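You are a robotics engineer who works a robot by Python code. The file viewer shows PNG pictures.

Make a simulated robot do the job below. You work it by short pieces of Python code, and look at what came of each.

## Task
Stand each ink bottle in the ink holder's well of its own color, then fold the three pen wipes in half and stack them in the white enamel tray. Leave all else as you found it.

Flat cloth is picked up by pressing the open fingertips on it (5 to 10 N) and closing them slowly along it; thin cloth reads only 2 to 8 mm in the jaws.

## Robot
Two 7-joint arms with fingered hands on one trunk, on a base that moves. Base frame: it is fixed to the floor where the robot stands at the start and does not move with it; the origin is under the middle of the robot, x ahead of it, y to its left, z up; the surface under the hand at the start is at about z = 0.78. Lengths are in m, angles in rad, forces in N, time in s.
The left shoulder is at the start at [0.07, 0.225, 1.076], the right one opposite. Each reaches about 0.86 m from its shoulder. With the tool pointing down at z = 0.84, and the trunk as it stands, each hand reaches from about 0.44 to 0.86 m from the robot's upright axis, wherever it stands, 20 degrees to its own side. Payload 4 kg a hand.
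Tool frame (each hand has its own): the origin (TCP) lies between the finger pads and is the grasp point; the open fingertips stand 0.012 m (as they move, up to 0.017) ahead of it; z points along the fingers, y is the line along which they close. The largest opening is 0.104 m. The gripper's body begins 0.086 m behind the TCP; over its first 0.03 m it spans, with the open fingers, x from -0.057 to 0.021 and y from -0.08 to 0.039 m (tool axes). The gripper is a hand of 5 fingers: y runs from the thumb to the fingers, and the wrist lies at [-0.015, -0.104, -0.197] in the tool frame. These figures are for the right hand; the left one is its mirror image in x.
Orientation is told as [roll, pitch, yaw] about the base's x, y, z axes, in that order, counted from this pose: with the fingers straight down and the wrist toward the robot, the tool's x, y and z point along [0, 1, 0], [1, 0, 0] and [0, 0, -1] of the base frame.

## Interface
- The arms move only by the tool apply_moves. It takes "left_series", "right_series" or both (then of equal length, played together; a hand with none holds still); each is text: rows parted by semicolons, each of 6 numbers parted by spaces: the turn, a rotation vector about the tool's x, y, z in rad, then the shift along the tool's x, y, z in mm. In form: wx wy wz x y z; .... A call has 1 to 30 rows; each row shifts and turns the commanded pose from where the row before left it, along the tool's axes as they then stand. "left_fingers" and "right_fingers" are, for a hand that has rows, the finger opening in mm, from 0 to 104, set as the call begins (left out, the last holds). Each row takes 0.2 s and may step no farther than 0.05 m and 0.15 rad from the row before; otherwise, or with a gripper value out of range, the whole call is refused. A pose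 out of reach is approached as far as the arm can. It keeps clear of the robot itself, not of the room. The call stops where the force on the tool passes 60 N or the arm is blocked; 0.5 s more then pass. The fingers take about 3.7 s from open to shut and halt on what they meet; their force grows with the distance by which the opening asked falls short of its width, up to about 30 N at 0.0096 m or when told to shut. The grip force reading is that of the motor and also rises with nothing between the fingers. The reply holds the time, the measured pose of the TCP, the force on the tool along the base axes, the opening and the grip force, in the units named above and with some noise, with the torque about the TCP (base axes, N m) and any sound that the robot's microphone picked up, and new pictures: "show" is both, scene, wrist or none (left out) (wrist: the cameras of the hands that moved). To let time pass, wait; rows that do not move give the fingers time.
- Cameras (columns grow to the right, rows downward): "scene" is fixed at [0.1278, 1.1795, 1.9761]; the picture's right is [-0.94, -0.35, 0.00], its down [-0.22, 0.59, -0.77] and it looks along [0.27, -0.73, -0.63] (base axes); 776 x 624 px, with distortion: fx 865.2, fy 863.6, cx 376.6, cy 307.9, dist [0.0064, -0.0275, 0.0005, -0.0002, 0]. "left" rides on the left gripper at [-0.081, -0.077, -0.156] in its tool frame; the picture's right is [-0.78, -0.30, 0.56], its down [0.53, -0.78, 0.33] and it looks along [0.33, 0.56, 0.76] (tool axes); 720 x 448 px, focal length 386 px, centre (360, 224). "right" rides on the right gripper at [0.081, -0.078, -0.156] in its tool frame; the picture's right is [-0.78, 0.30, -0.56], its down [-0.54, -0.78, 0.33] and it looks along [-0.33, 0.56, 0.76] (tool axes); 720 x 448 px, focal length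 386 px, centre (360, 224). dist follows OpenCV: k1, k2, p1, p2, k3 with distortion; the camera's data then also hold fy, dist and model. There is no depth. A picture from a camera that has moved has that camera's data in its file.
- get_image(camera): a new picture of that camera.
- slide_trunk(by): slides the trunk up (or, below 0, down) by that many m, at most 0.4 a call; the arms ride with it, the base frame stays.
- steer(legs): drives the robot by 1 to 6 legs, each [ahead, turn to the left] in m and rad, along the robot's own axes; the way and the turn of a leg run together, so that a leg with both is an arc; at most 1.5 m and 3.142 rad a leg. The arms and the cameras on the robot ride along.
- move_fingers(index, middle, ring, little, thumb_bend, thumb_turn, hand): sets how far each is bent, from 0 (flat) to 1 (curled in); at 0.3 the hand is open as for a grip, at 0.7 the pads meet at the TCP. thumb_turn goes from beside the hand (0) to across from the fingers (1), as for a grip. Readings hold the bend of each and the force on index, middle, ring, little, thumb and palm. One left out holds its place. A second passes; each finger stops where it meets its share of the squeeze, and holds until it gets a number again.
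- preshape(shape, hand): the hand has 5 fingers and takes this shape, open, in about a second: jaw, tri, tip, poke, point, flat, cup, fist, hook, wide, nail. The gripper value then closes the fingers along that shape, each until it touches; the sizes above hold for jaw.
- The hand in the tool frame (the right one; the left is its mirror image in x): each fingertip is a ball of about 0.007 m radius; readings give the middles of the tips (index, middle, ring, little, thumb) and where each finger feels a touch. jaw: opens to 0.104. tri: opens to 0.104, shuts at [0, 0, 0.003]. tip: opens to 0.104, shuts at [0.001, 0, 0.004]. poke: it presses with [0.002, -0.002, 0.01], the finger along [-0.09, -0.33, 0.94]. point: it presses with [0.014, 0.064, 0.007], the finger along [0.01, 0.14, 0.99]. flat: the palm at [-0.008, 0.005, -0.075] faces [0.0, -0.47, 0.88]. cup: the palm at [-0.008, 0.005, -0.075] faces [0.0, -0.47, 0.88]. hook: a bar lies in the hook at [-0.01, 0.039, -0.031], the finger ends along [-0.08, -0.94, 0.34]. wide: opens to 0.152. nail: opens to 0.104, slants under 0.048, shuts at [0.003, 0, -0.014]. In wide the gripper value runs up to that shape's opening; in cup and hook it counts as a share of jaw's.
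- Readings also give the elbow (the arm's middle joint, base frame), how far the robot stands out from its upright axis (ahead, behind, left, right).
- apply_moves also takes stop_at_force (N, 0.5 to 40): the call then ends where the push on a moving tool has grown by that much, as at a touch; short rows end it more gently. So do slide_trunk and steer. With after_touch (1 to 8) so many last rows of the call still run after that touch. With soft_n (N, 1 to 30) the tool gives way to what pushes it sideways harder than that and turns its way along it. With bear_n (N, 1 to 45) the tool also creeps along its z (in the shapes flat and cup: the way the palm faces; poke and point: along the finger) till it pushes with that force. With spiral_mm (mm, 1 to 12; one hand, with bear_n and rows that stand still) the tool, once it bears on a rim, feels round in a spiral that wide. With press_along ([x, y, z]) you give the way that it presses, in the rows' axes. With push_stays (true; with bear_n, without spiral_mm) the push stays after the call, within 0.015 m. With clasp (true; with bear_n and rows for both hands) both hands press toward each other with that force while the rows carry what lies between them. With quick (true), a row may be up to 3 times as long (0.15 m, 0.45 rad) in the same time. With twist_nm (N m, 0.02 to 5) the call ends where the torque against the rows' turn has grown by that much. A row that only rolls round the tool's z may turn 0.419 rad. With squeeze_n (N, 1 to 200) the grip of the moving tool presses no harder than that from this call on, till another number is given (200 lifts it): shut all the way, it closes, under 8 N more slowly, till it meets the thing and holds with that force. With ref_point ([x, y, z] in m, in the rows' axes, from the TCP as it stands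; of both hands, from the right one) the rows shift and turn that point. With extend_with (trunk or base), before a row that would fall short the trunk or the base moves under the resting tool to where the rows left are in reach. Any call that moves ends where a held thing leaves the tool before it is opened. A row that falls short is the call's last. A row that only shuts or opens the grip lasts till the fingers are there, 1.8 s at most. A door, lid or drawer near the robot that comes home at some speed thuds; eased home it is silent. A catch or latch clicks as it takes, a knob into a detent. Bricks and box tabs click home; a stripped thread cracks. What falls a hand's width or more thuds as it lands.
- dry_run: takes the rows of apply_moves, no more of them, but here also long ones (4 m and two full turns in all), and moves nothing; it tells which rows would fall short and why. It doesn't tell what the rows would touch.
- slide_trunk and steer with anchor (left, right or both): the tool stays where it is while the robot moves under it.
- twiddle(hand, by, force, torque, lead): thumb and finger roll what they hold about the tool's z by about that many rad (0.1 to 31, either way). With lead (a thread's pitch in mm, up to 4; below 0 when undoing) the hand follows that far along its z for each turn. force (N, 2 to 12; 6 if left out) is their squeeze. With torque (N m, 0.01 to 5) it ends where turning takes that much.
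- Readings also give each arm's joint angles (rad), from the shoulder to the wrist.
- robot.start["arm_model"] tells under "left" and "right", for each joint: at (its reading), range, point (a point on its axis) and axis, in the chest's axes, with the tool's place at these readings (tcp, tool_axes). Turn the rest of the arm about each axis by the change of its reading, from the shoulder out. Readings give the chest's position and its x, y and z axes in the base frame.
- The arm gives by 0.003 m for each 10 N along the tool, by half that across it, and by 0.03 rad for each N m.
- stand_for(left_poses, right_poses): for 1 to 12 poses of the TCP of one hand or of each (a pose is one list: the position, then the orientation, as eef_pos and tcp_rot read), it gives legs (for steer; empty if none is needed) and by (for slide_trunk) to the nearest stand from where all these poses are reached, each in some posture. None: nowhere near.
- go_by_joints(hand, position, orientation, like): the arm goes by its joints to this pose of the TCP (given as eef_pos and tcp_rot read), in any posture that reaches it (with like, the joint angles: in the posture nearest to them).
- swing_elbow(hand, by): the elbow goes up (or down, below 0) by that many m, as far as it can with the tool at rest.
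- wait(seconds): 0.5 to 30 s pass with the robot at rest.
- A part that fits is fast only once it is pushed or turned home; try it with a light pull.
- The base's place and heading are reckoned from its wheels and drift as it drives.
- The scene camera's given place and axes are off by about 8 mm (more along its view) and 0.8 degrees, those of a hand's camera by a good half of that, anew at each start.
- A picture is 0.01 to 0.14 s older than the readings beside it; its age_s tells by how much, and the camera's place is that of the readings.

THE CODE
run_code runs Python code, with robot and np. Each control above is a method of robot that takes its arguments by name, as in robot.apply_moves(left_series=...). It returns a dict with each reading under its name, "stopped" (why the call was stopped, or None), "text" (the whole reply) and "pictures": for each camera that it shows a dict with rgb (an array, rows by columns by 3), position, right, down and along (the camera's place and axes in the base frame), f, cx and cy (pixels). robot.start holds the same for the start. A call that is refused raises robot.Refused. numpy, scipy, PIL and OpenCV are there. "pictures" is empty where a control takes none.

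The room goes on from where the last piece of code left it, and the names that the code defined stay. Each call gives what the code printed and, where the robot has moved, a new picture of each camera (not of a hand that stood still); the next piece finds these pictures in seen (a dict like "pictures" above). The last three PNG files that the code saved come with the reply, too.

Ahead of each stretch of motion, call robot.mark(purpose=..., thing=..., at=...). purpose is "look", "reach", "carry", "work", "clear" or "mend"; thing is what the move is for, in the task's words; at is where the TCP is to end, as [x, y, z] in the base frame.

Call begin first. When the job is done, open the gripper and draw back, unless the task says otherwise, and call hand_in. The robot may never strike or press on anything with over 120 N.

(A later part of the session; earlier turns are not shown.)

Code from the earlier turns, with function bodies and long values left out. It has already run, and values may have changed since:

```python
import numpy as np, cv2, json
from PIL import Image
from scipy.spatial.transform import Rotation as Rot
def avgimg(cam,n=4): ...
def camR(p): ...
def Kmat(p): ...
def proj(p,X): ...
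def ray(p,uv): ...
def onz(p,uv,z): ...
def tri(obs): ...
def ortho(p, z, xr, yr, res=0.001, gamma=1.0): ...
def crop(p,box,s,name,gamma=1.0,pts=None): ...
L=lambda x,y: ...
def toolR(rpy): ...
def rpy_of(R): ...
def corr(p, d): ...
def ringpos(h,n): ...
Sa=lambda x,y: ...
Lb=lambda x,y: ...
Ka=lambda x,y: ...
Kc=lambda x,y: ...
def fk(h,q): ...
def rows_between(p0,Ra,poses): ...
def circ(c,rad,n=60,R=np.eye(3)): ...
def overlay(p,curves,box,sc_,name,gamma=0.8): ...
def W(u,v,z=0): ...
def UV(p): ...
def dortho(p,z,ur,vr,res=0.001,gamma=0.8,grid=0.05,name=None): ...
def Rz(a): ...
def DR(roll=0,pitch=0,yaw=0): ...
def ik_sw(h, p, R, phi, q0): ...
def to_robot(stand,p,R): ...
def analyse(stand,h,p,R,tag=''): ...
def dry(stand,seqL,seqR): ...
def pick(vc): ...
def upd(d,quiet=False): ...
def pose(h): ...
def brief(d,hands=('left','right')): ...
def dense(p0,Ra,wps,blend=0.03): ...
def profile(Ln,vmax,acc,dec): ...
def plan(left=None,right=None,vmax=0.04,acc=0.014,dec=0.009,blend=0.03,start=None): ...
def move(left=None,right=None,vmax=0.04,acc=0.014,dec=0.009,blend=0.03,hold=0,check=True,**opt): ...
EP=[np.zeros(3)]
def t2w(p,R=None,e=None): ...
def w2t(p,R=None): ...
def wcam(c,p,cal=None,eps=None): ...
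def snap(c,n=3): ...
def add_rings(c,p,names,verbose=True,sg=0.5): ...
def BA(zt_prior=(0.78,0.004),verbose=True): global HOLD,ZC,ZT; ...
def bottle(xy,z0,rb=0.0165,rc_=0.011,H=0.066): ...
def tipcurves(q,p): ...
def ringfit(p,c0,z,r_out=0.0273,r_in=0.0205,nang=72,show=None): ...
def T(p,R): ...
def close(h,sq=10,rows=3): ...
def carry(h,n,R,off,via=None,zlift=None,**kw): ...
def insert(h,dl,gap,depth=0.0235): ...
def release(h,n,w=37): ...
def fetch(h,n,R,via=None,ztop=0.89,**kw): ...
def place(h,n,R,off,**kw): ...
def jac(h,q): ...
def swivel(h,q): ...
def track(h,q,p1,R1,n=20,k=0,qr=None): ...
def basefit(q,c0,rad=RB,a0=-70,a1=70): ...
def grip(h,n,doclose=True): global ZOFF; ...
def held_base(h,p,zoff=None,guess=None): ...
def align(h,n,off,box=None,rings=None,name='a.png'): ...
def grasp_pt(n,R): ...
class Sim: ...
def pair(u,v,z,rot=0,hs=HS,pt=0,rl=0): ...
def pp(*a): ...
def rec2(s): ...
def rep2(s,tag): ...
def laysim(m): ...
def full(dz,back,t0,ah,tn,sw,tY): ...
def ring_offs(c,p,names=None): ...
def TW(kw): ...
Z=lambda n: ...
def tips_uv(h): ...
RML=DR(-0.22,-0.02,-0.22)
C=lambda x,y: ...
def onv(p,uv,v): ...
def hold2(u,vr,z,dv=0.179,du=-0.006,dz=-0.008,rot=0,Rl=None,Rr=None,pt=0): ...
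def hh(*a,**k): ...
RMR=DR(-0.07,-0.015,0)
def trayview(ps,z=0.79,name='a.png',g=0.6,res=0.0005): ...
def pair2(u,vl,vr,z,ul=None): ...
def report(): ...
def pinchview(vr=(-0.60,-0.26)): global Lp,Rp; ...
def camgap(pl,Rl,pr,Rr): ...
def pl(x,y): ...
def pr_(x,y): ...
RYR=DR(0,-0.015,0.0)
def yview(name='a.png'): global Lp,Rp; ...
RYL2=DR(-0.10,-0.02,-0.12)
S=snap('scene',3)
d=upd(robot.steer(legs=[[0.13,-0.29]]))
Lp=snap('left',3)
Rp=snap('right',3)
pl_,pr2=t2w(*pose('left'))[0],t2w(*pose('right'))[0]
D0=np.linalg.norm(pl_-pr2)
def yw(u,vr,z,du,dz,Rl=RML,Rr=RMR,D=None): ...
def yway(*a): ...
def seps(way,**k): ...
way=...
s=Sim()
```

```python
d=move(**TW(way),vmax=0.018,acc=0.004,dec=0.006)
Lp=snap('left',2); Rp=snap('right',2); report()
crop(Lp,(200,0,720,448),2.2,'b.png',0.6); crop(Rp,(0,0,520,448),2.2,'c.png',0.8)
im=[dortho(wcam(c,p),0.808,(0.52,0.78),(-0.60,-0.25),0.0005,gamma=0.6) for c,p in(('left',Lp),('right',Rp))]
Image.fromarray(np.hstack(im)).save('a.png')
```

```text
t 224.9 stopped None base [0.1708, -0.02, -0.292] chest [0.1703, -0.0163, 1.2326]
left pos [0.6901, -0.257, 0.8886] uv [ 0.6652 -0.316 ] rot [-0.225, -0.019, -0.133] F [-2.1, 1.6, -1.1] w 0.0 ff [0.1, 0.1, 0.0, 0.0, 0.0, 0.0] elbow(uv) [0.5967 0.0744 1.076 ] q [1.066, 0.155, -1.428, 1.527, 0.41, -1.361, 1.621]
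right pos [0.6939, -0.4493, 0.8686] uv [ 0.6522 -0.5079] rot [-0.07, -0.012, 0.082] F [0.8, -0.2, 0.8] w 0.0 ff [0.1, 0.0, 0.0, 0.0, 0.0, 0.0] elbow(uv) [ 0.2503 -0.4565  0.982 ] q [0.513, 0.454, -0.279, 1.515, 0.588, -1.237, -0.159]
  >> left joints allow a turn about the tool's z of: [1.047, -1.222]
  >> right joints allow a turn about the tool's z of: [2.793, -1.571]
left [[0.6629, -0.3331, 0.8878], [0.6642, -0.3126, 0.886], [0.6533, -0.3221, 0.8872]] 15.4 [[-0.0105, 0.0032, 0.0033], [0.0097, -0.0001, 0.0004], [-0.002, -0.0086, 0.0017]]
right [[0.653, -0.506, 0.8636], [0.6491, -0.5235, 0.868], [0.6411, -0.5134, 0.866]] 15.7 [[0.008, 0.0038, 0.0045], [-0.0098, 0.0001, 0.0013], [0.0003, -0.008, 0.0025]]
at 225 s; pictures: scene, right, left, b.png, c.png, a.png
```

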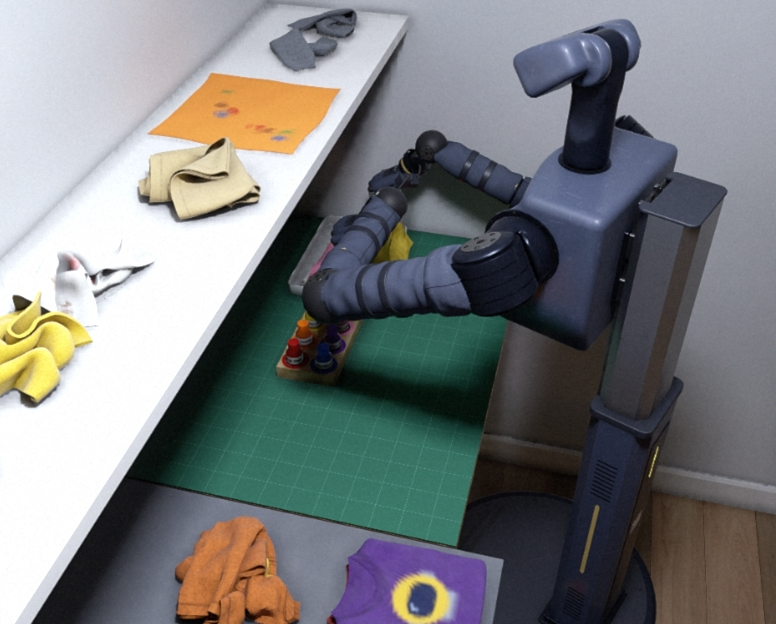

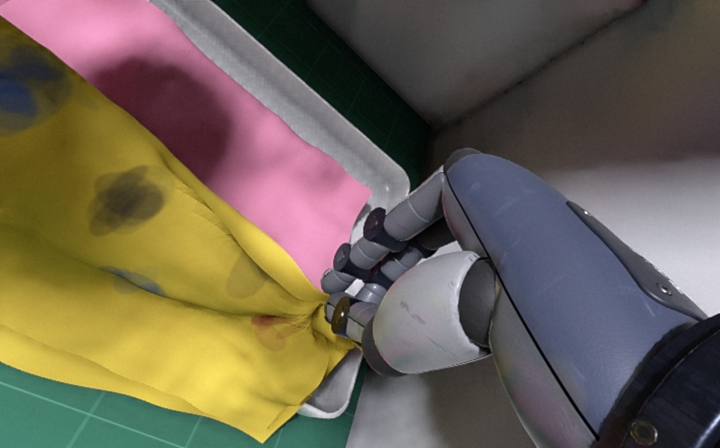

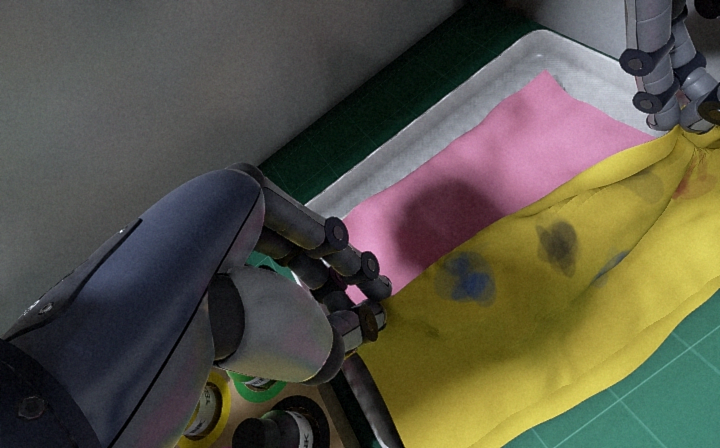

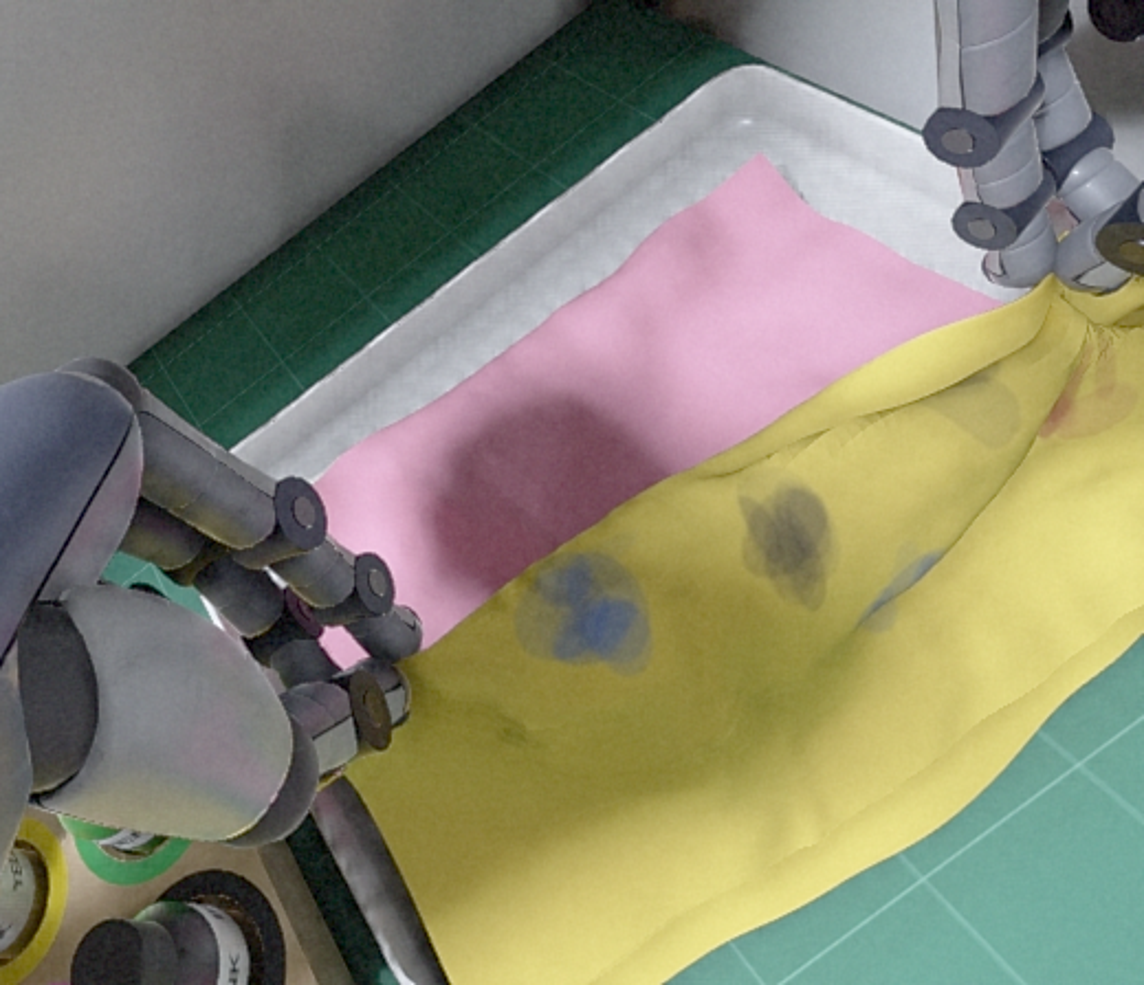

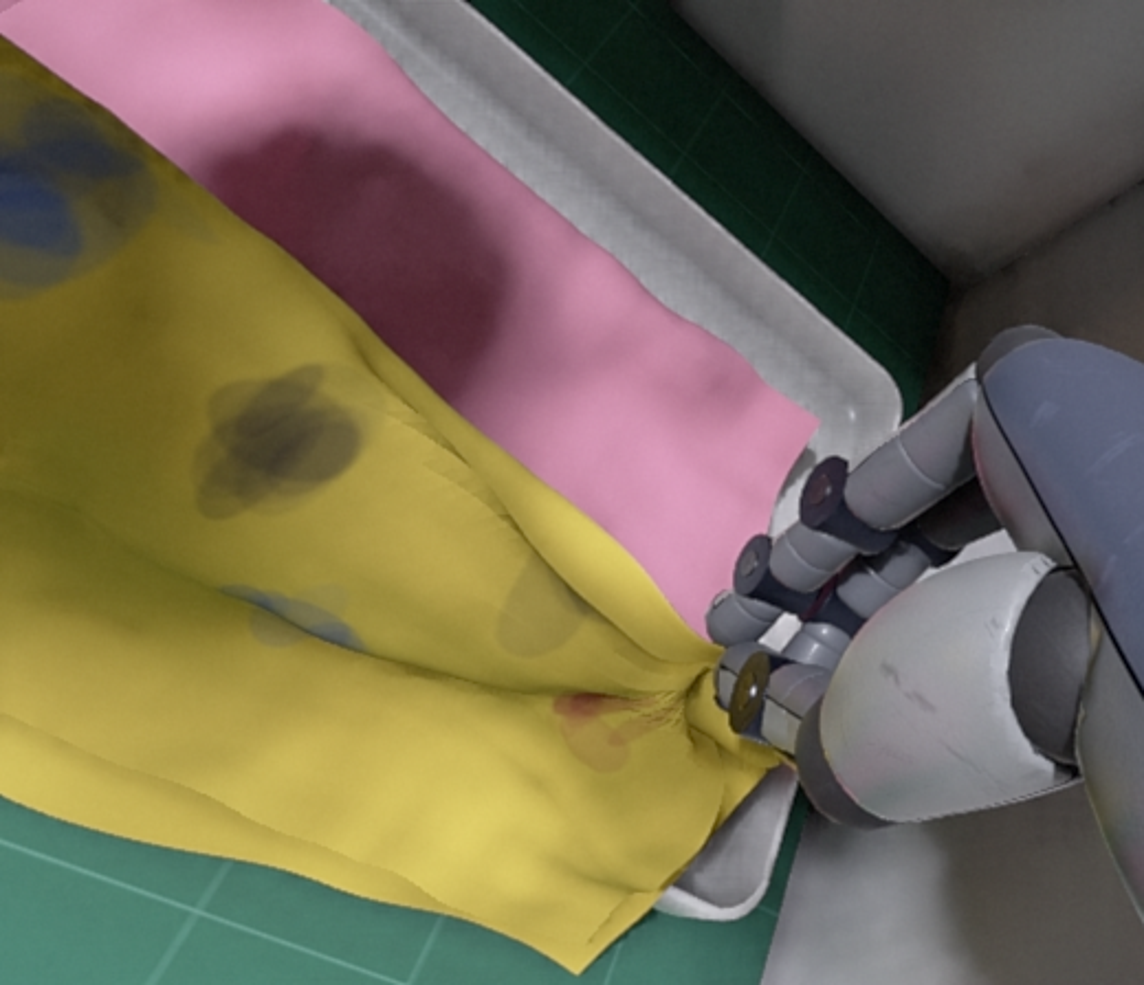

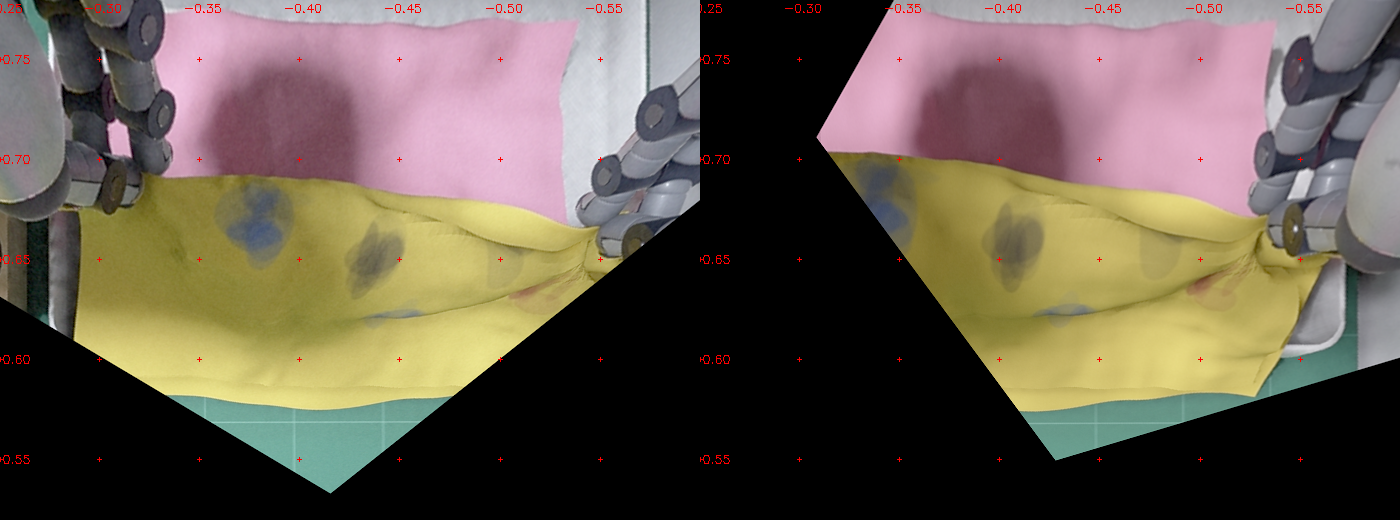

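```python
way=yway((0.682,-0.515,0.857,0.018,0.015),(0.720,-0.515,0.840,0.022,0.008),(0.750,-0.515,0.818,0.024,0.002))
s=Sim(); s.go(**way); seps(way,vmax=0.015,acc=0.004,dec=0.005)
d=move(**TW(way),vmax=0.015,acc=0.004,dec=0.005)
Lp=snap('left',2); Rp=snap('right',2); report()
trayview([('left',Lp),('right',Rp)],z=0.80)
crop(Lp,(200,0,720,448),2.2,'b.png',0.6); crop(Rp,(0,0,520,448),2.2,'c.png',0.7)
```

```text
l mg 0.48(j2) sw 70 shelf 0.16 low 1.02 d 0.50-0.581 || r mg 0.65(j2) sw 26 shelf 0.19 low 0.93 d 0.50-0.594 elbow-wall 0.085
sep [0.1934, 0.1935, 0.1936, 0.1938, 0.1938, 0.1939, 0.1939, 0.1939, 0.1939, 0.1939, 0.1939, 0.1939]
gap 0.07905656676690899 end [ 0.774  -0.3226  0.82  ] [ 0.75  -0.515  0.818]
t 227.9 stopped None base [0.1708, -0.02, -0.292] chest [0.1705, -0.0163, 1.2327]
left pos [0.8016, -0.2483, 0.8203] uv [ 0.777 -0.317] rot [-0.216, -0.021, -0.134] F [-0.5, 1.2, 0.1] w 0.0 ff [0.1, 0.0, 0.0, 0.0, 0.0, 0.0] elbow(uv) [0.5876 0.0501 1.073 ] q [1.058, 0.075, -1.414, 1.0, 0.471, -0.962, 1.4]
right pos [0.7948, -0.4425, 0.8188] uv [ 0.7533 -0.5099] rot [-0.075, -0.023, 0.091] F [-0.2, 0.1, -0.5] w 0.0 ff [0.0, 0.0, 0.0, 0.1, 0.0, 0.1] elbow(uv) [ 0.3465 -0.4237  1.018 ] q [0.784, 0.25, -0.368, 0.906, 0.555, -0.956, -0.321]
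  >> left joints allow a turn about the tool's z of: [0.698, -0.698]
  >> right joints allow a turn about the tool's z of: [1.571, -0.524]
left [[0.7748, -0.3343, 0.8194], [0.7761, -0.3137, 0.8178], [0.7652, -0.3233, 0.8189]] 16.3 [[-0.0105, 0.0032, 0.0033], [0.0097, -0.0001, 0.0004], [-0.002, -0.0086, 0.0017]]
right [[0.754, -0.5081, 0.8138], [0.7503, -0.5256, 0.8182], [0.7422, -0.5157, 0.8161]] 15.7 [[0.008, 0.0038, 0.0045], [-0.0098, 0.0001, 0.0013], [0.0003, -0.008, 0.0025]]
at 228 s; pictures: scene, right, left, a.png, b.png, c.png
```

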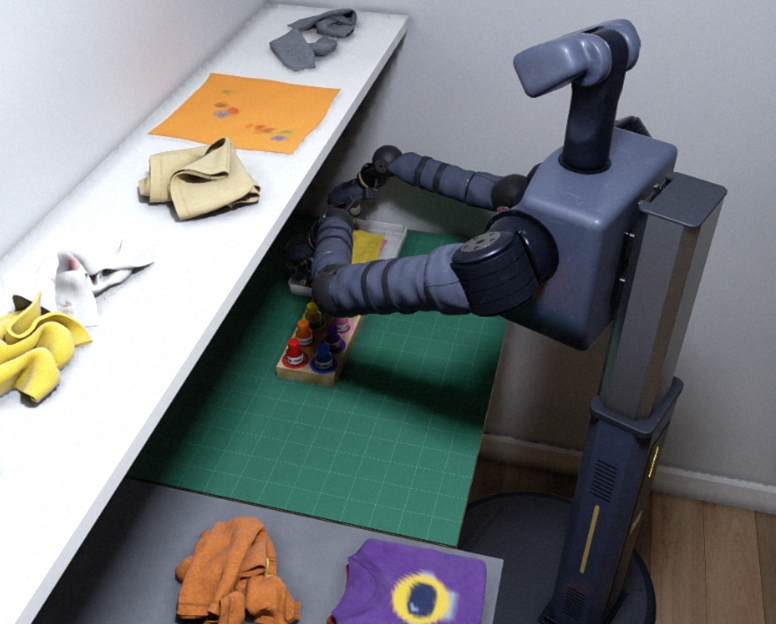

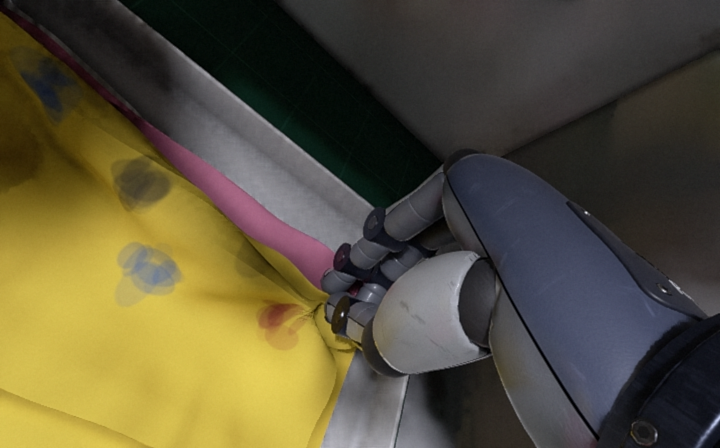

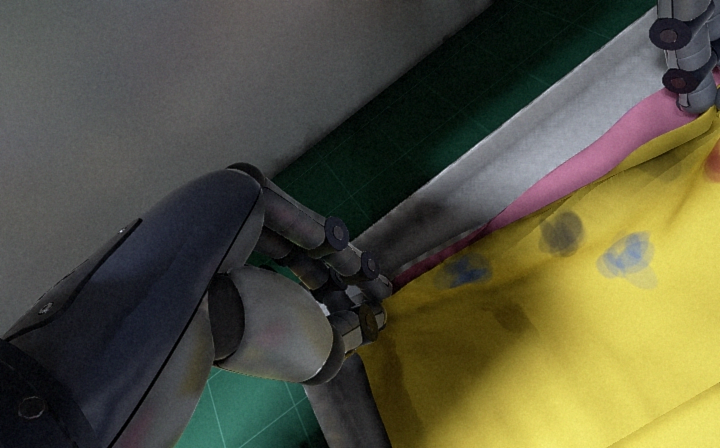

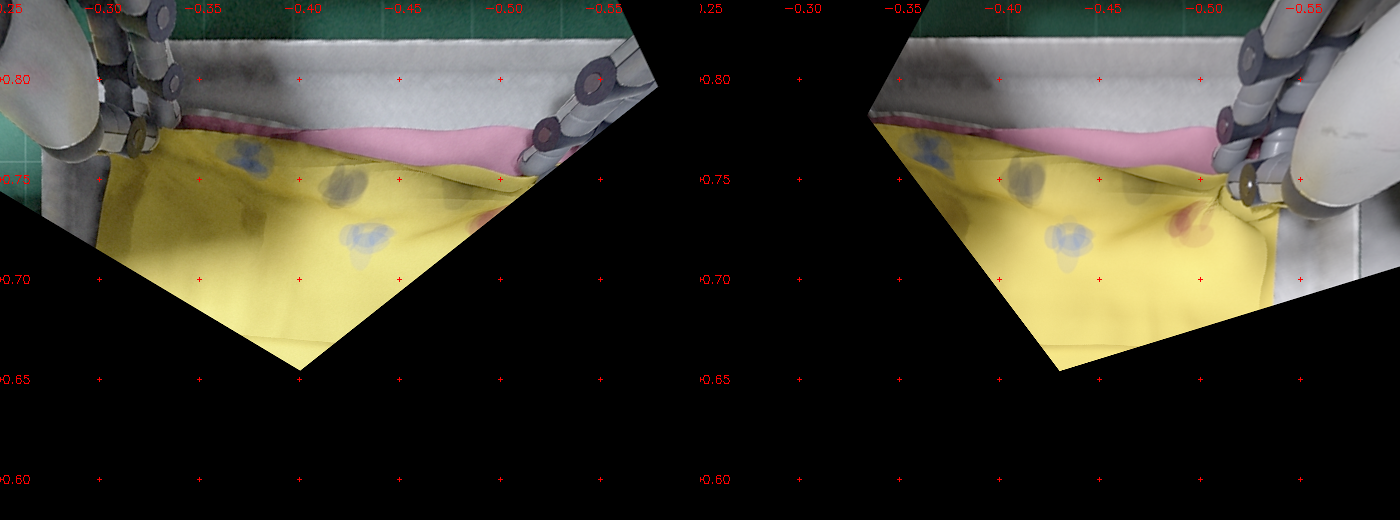

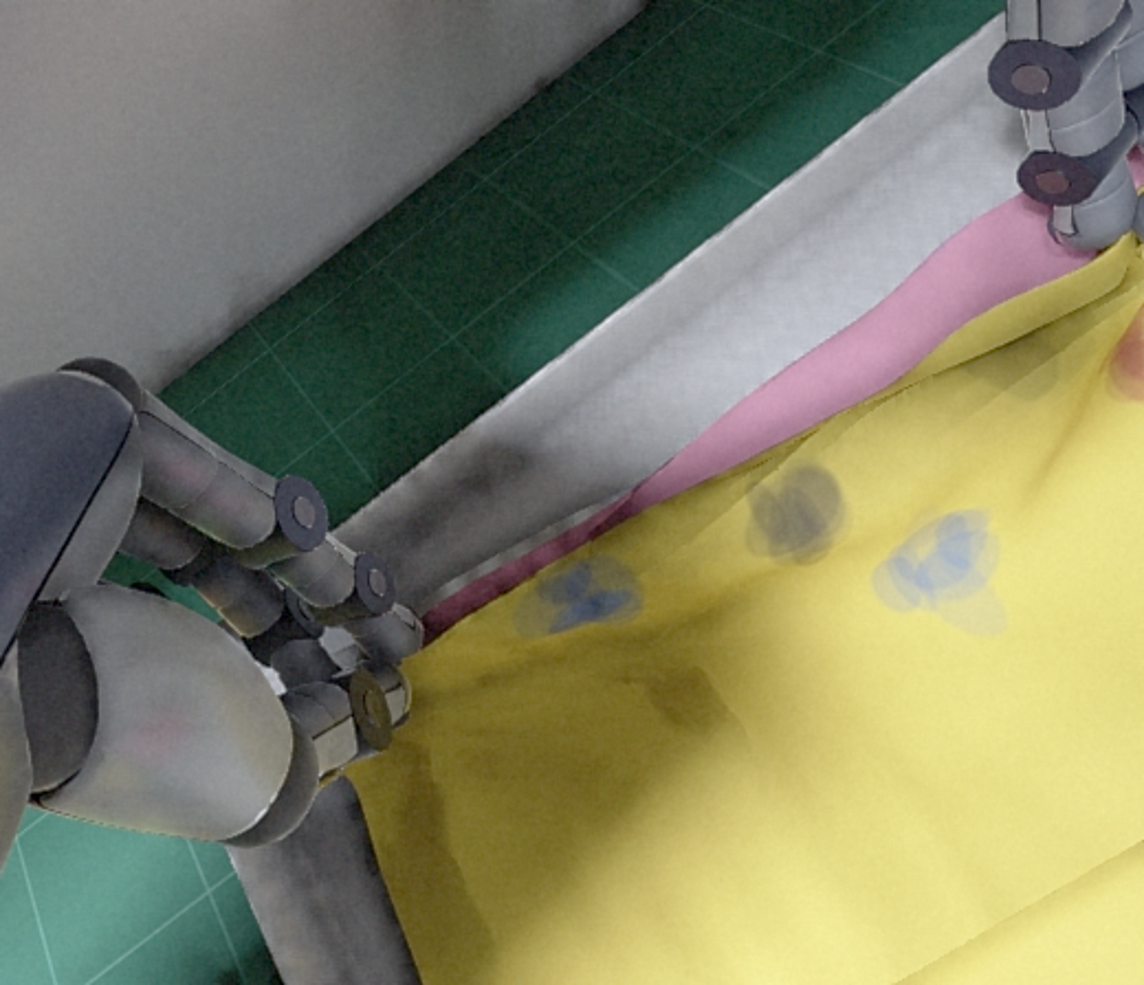

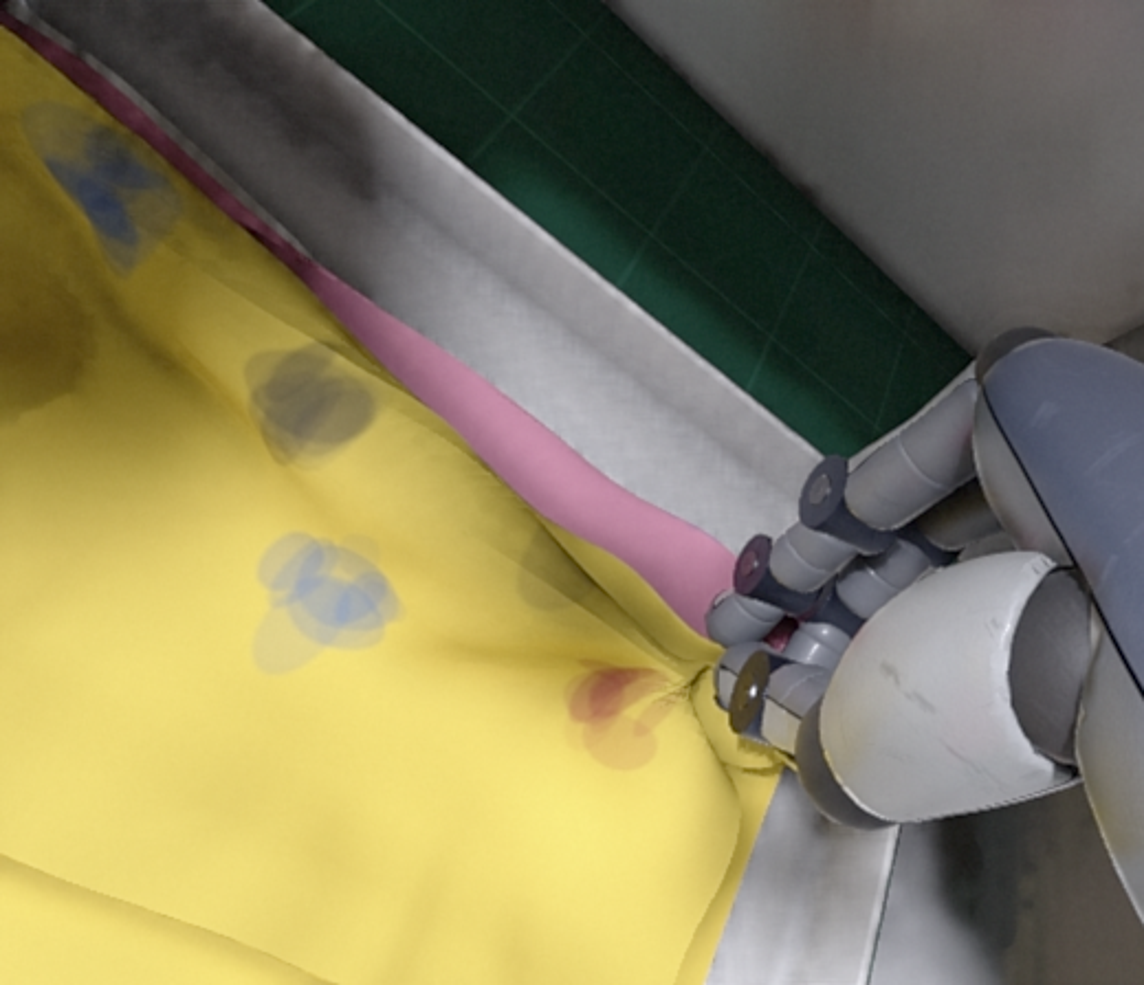

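```python
robot.mark(purpose='clear',thing='yellow pen wipe',at=list(map(float,T(W(0.665,-0.508,0.90),RMR)[0])))
pre=dict(left=[(W(0.774,-0.3226,0.821),RML)],right=[(W(0.760,-0.515,0.818),RMR)])
way=dict(left=[(W(0.774,-0.3226,0.828),RML),(W(0.774,-0.3226,0.844),RML),(W(0.762,-0.323,0.872),RML),(W(0.665,-0.324,0.905),RML)],
         right=[(W(0.775,-0.515,0.819),RMR),(W(0.786,-0.515,0.830),RMR),(W(0.768,-0.514,0.870),RMR),(W(0.665,-0.508,0.905),RMR)])
st={h:T(*pre[h][0]) for h in pre}
kw2=plan(**TW(way),vmax=0.03,acc=0.004,dec=0.009,blend=0.012,start=st); kw={}
for h in('left','right'):
    p0,Ra=pose(h); p1,R1=st[h]
    kw[h+'_series']=rows_between(p0,Ra,[(p0+(p1-p0)*k/4,Ra if k<4 else R1) for k in range(1,5)])+';'+kw2[h+'_series']
print(robot.dry_run(**kw)['text'][:30], kw['left_series'].count(';')+1)
d=upd(robot.apply_moves(**kw,left_fingers=18,right_fingers=22)); brief(d)
Lp=snap('left',3); Rp=snap('right',3); report()
trayview([('left',Lp),('right',Rp)],z=0.80)
crop(Lp,(200,0,720,448),2.2,'b.png',0.6); crop(Rp,(0,0,520,448),2.2,'c.png',0.65)
```

```text
every row is in reach
left fin 15
t 231.3 stopped None base [0.1708, -0.02, -0.292] chest [0.1704, -0.0164, 1.233]
left pos [0.6931, -0.2591, 0.9049] uv [ 0.668  -0.3183] rot [-0.222, -0.019, -0.131] F [-0.4, 0.6, -0.5] w 0.0182 ff [0.0, 0.0, 0.0, 0.0, 0.1, 0.0] elbow(uv) [0.6004 0.0711 1.085 ] q [1.093, 0.148, -1.414, 1.532, 0.438, -1.389, 1.609]
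right pos [0.7097, -0.4422, 0.9056] uv [ 0.6686 -0.5022] rot [-0.068, -0.01, 0.091] F [-1.2, -0.4, 1.0] w 0.0224 ff [0.1, 0.1, 0.1, 0.1, 0.0, 0.0] elbow(uv) [ 0.2742 -0.4586  0.995 ] q [0.6, 0.435, -0.291, 1.513, 0.592, -1.319, -0.143]
  >> left joints allow a turn about the tool's z of: [1.222, -1.222]
  >> right joints allow a turn about the tool's z of: [2.618, -1.571]
left [[0.6784, -0.3368, 0.9034], [0.6824, -0.3205, 0.899], [0.6483, -0.3219, 0.9015]] 0.1 [[-0.0089, 0.0158, 0.0039], [0.0085, 0.0161, 0.0044], [-0.0008, -0.0169, 0.0033]]
right [[0.683, -0.5004, 0.9015], [0.6835, -0.5169, 0.9028], [0.6461, -0.5079, 0.9025]] 0.1 [[0.0078, 0.0176, 0.0038], [-0.0088, 0.018, 0.0036], [0.0003, -0.0193, 0.0029]]
at 231 s; pictures: scene, right, left, a.png, b.png, c.png
```

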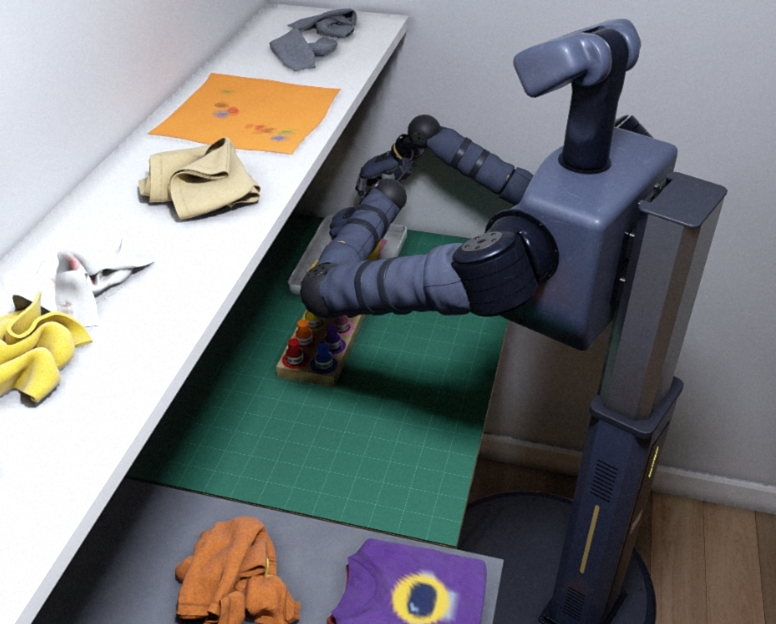

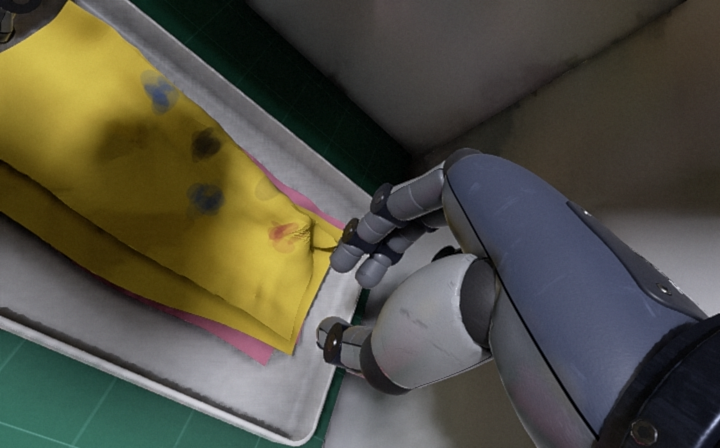

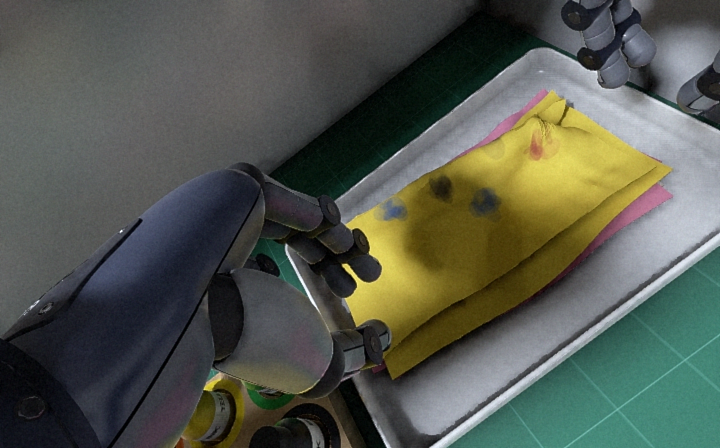

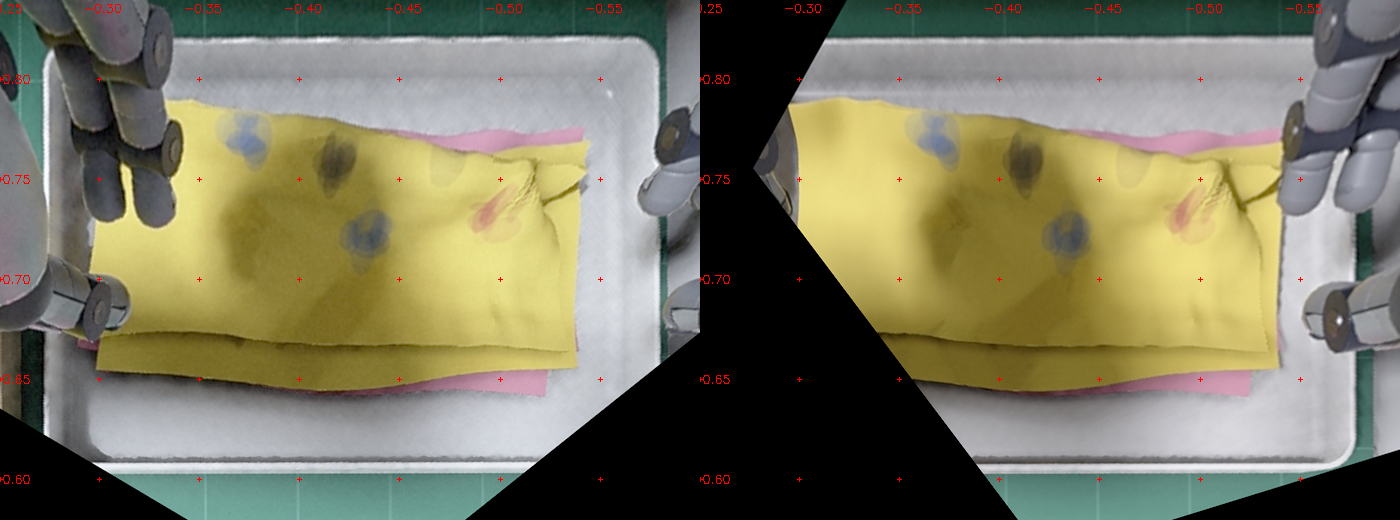

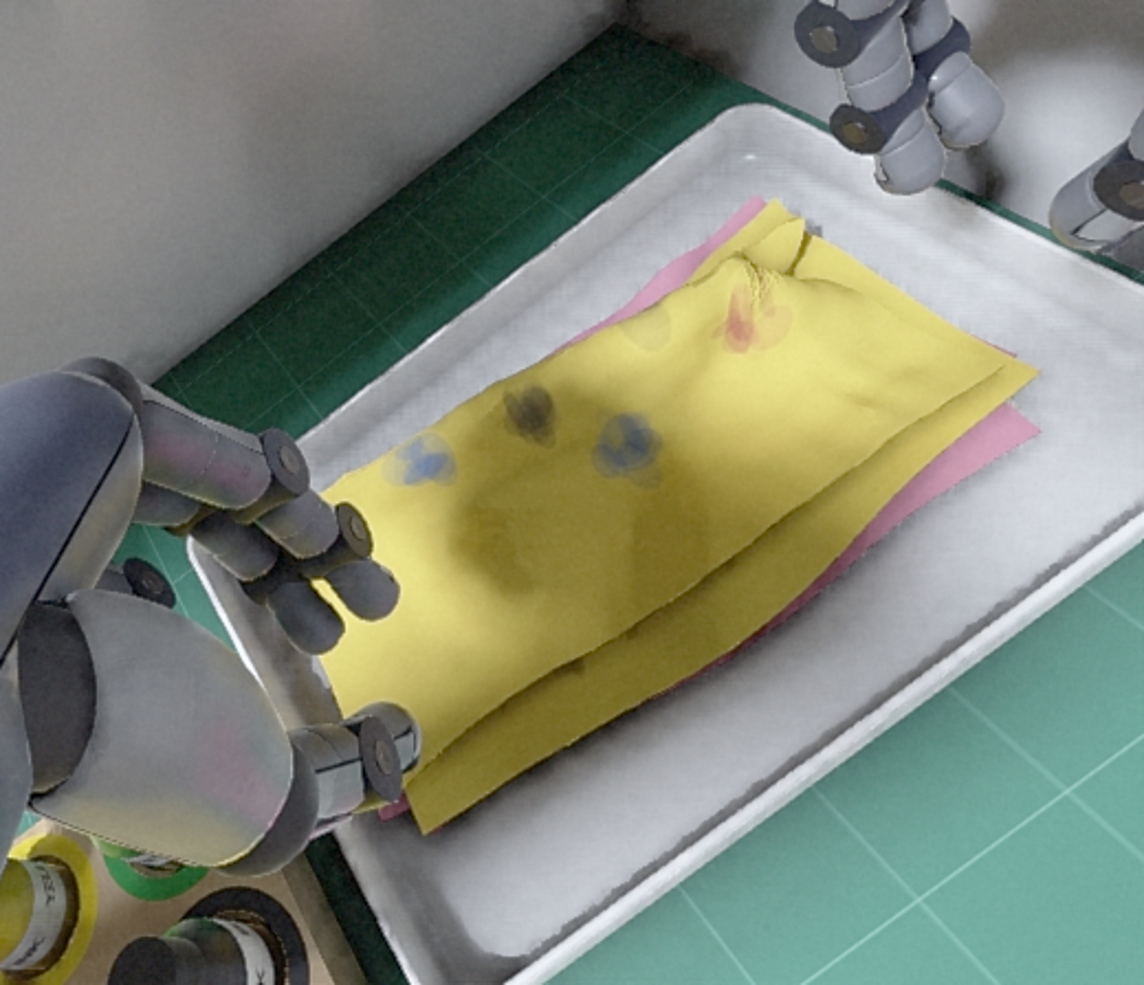

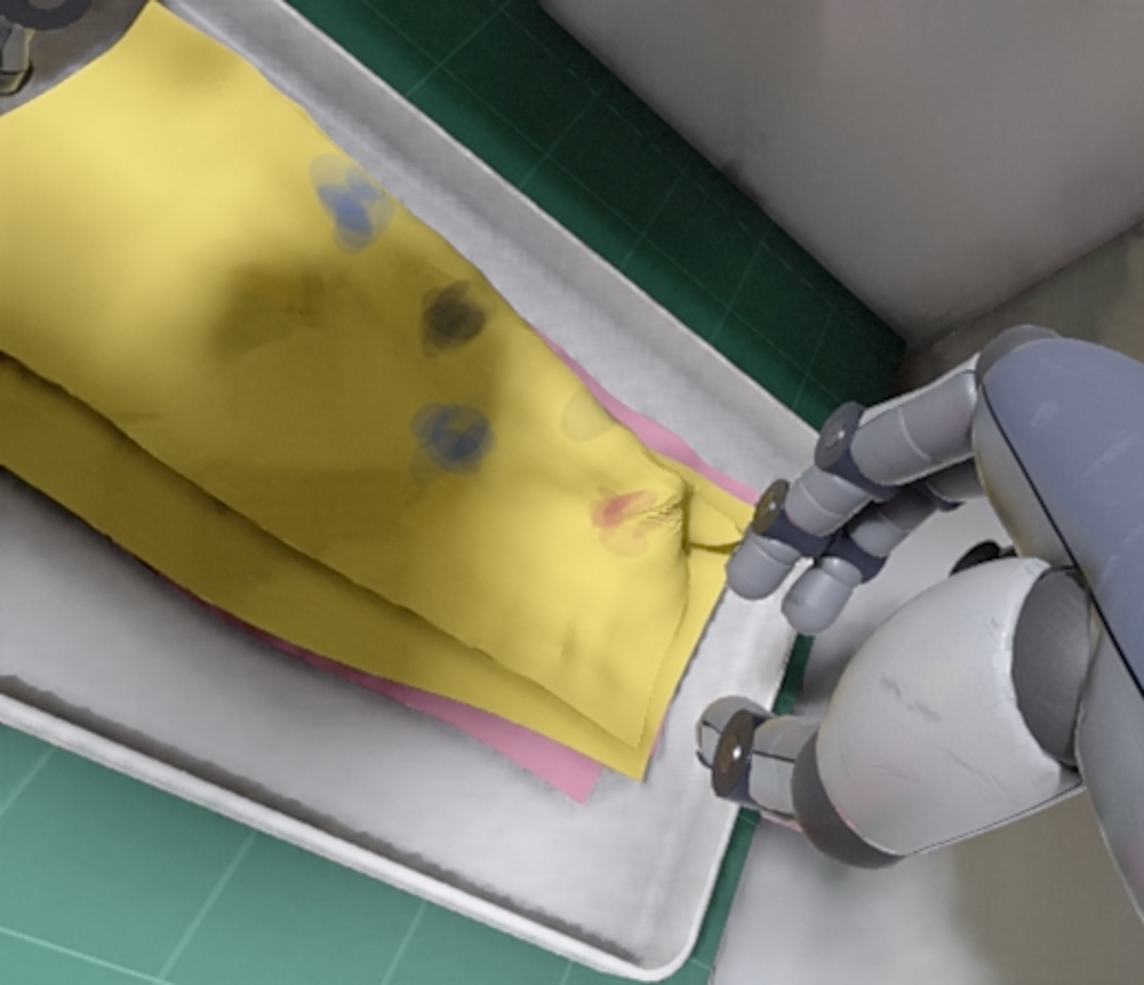

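```python
Lp=snap('left',5); Rp=snap('right',5); ql,qr=wcam('left',Lp),wcam('right',Rp)
crop(Lp,(470,70,620,190),8,'b.png',0.75); crop(Rp,(240,180,360,290),9,'c.png',0.7)
# plane-sweep stereo for a height map
us=np.arange(0.80,0.63,-0.001); vs=np.arange(-0.28,-0.56,-0.001)
zs=np.arange(0.780,0.835,0.001); C=[]
def hp(im):
    g=np.log(im.astype(np.float32)+8); g=g-cv2.GaussianBlur(g,(0,0),5); return g
for z in zs:
    a=hp(dortho(ql,z,(0.63,0.80),(-0.56,-0.28),0.0005,gamma=1,grid=0)); b=hp(dortho(qr,z,(0.63,0.80),(-0.56,-0.28),0.0005,gamma=1,grid=0))
    bl=lambda x: cv2.GaussianBlur(x.sum(2),(0,0),6)
    C.append(bl(a*b)/np.sqrt(bl(a*a)*bl(b*b)+1e-9))
C=np.array(C); best=zs[C.argmax(0)]; conf=C.max(0)
import matplotlib; matplotlib.use('Agg'); import matplotlib.pyplot as plt
plt.figure(figsize=(12,7)); plt.imshow(np.where(conf>0.7,best,np.nan),extent=(-0.28,-0.56,0.63,0.80),cmap='jet'); plt.colorbar(); plt.savefig('a.png',dpi=90,bbox_inches='tight')
```

```text
Traceback (most recent call last):
  File "code106", line 13, in <module>
    import matplotlib; matplotlib.use('Agg'); import matplotlib.pyplot as plt
    ^^^^^^^^^^^^^^^^^
ModuleNotFoundError: No module named 'matplotlib'
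at 231 s; pictures: b.png, c.png
```

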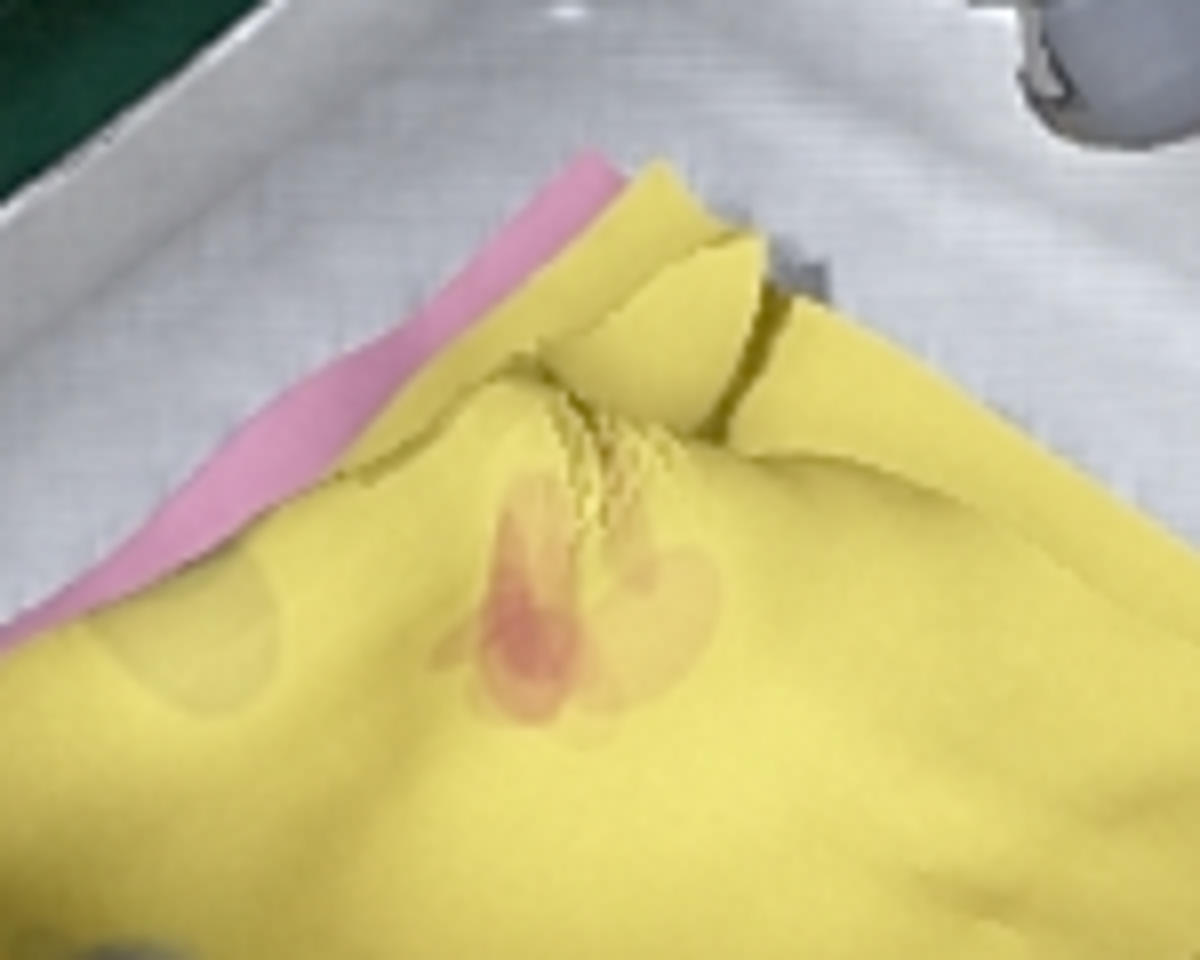

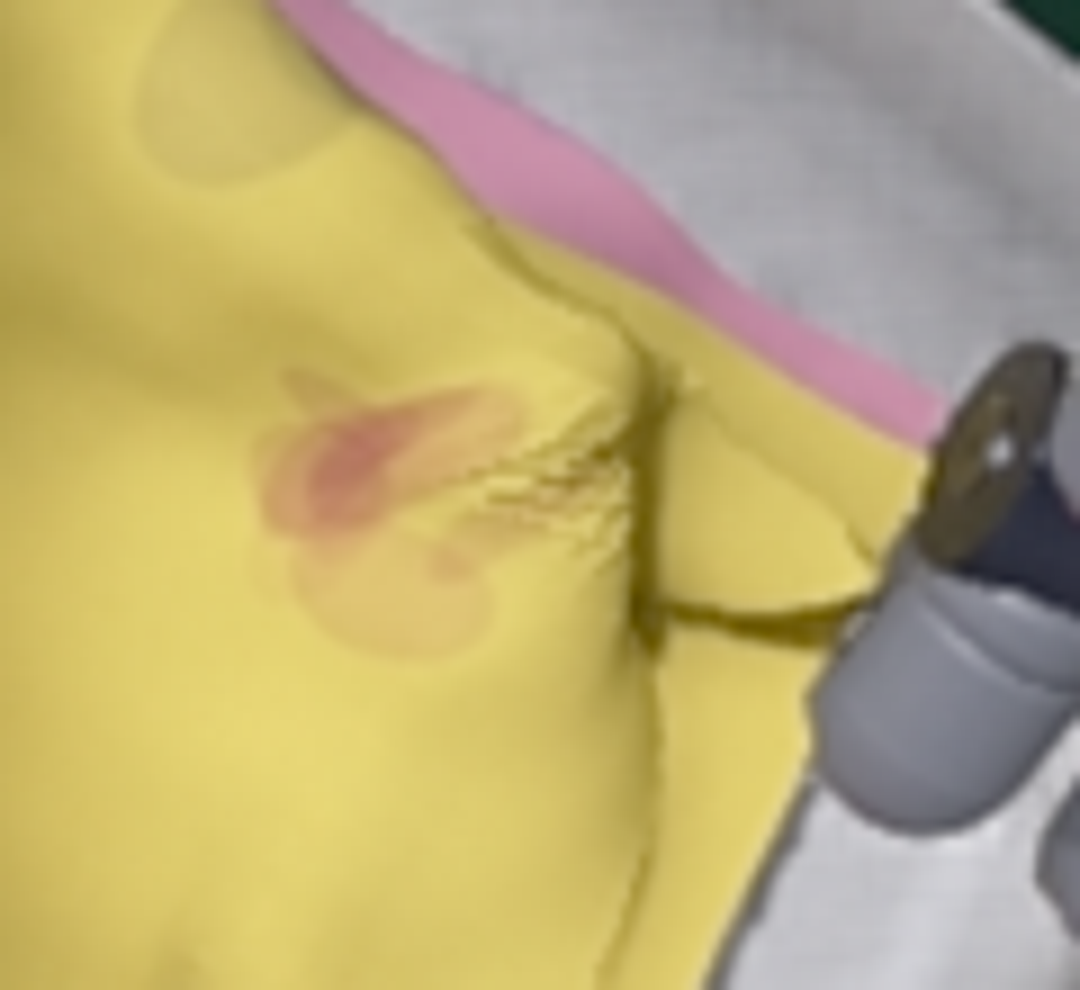

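```python
a_=lambda x,y: np.array([470+x/8,70+y/8]); b_=lambda x,y: np.array([240+x/9,180+y/9])
for n,a,b in [('red core',a_(530,635),b_(350,465)),('small red',a_(640,575),b_(445,560)),('pucker top',a_(535,385),b_(635,365)),('red tip',a_(545,472),b_(527,410)),('notch',a_(722,440),b_(655,612)),('lightgrey bottom',a_(215,715),b_(205,188)),('gusset start',a_(345,475),b_(485,212))]:
    X,e=tri([(ql,a),(qr,b)]); print(n,UV(X),e)
for n,a,b in [('blue1',pl(421,460),pr_(351,205)),('grey',pl(530,414),pr_(454,317)),('blue2',pl(628,447),pr_(453,438)),('top R corner',pl(1006,367),pr_(641,750)),('bottom R corner',pl(1040,372),pr_(642,780)),('pink corner',pl(1040,431),pr_(584,804))]:
    X,e=tri([(ql,a),(qr,b)]); print(n,UV(X),e)
v=np.clip((best-0.78)/0.05,0,1); im=cv2.applyColorMap((v*255).astype(np.uint8),cv2.COLORMAP_JET)[:,:,::-1].copy(); im[conf<0.75]=0
bar=cv2.applyColorMap(np.tile(np.linspace(255,0,im.shape[0]).astype(np.uint8)[:,None],(1,20)),cv2.COLORMAP_JET)[:,:,::-1]
Image.fromarray(np.hstack([im,bar])).resize((1160,680)).save('a.png')
```

```text
red core [ 0.7241 -0.4863  0.8148] [array([0.1, 0.2]), array([ 0.1, -0.2])]
small red [ 0.7211 -0.4965  0.8162] [array([0.3, 0.3]), array([ 0.2, -0.3])]
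pucker top [ 0.7377 -0.4992  0.8291] [array([-0.3, -0.5]), array([-0.4,  0.5])]
red tip [ 0.7297 -0.4933  0.8277] [array([0., 0.]), array([ 0., -0.])]
notch [ 0.7351 -0.5198  0.8038] [array([-0.1, -0.1]), array([-0.1,  0.1])]
lightgrey bottom [ 0.7498 -0.4689  0.7959] [array([0.3, 0.4]), array([ 0.3, -0.4])]
gusset start [ 0.7454 -0.4839  0.8239] [array([0.1, 0.1]), array([ 0.1, -0.1])]
blue1 [ 0.7571 -0.3723  0.8201] [array([0.7, 0.9]), array([ 0.9, -1.1])]
grey [ 0.7452 -0.4128  0.82  ] [array([0. , 0.1]), array([ 0. , -0.1])]
blue2 [ 0.7213 -0.4338  0.8003] [array([0.2, 0.2]), array([ 0.2, -0.2])]
top R corner [ 0.6659 -0.5378  0.7946] [array([-0.5, -0.4]), array([-0.3,  0.6])]
bottom R corner [ 0.658  -0.5425  0.7941] [array([-0.2, -0.1]), array([-0.1,  0.2])]
pink corner [ 0.6451 -0.5298  0.7877] [array([0.2, 0.1]), array([ 0.1, -0.2])]
at 231 s; pictures: a.png
```

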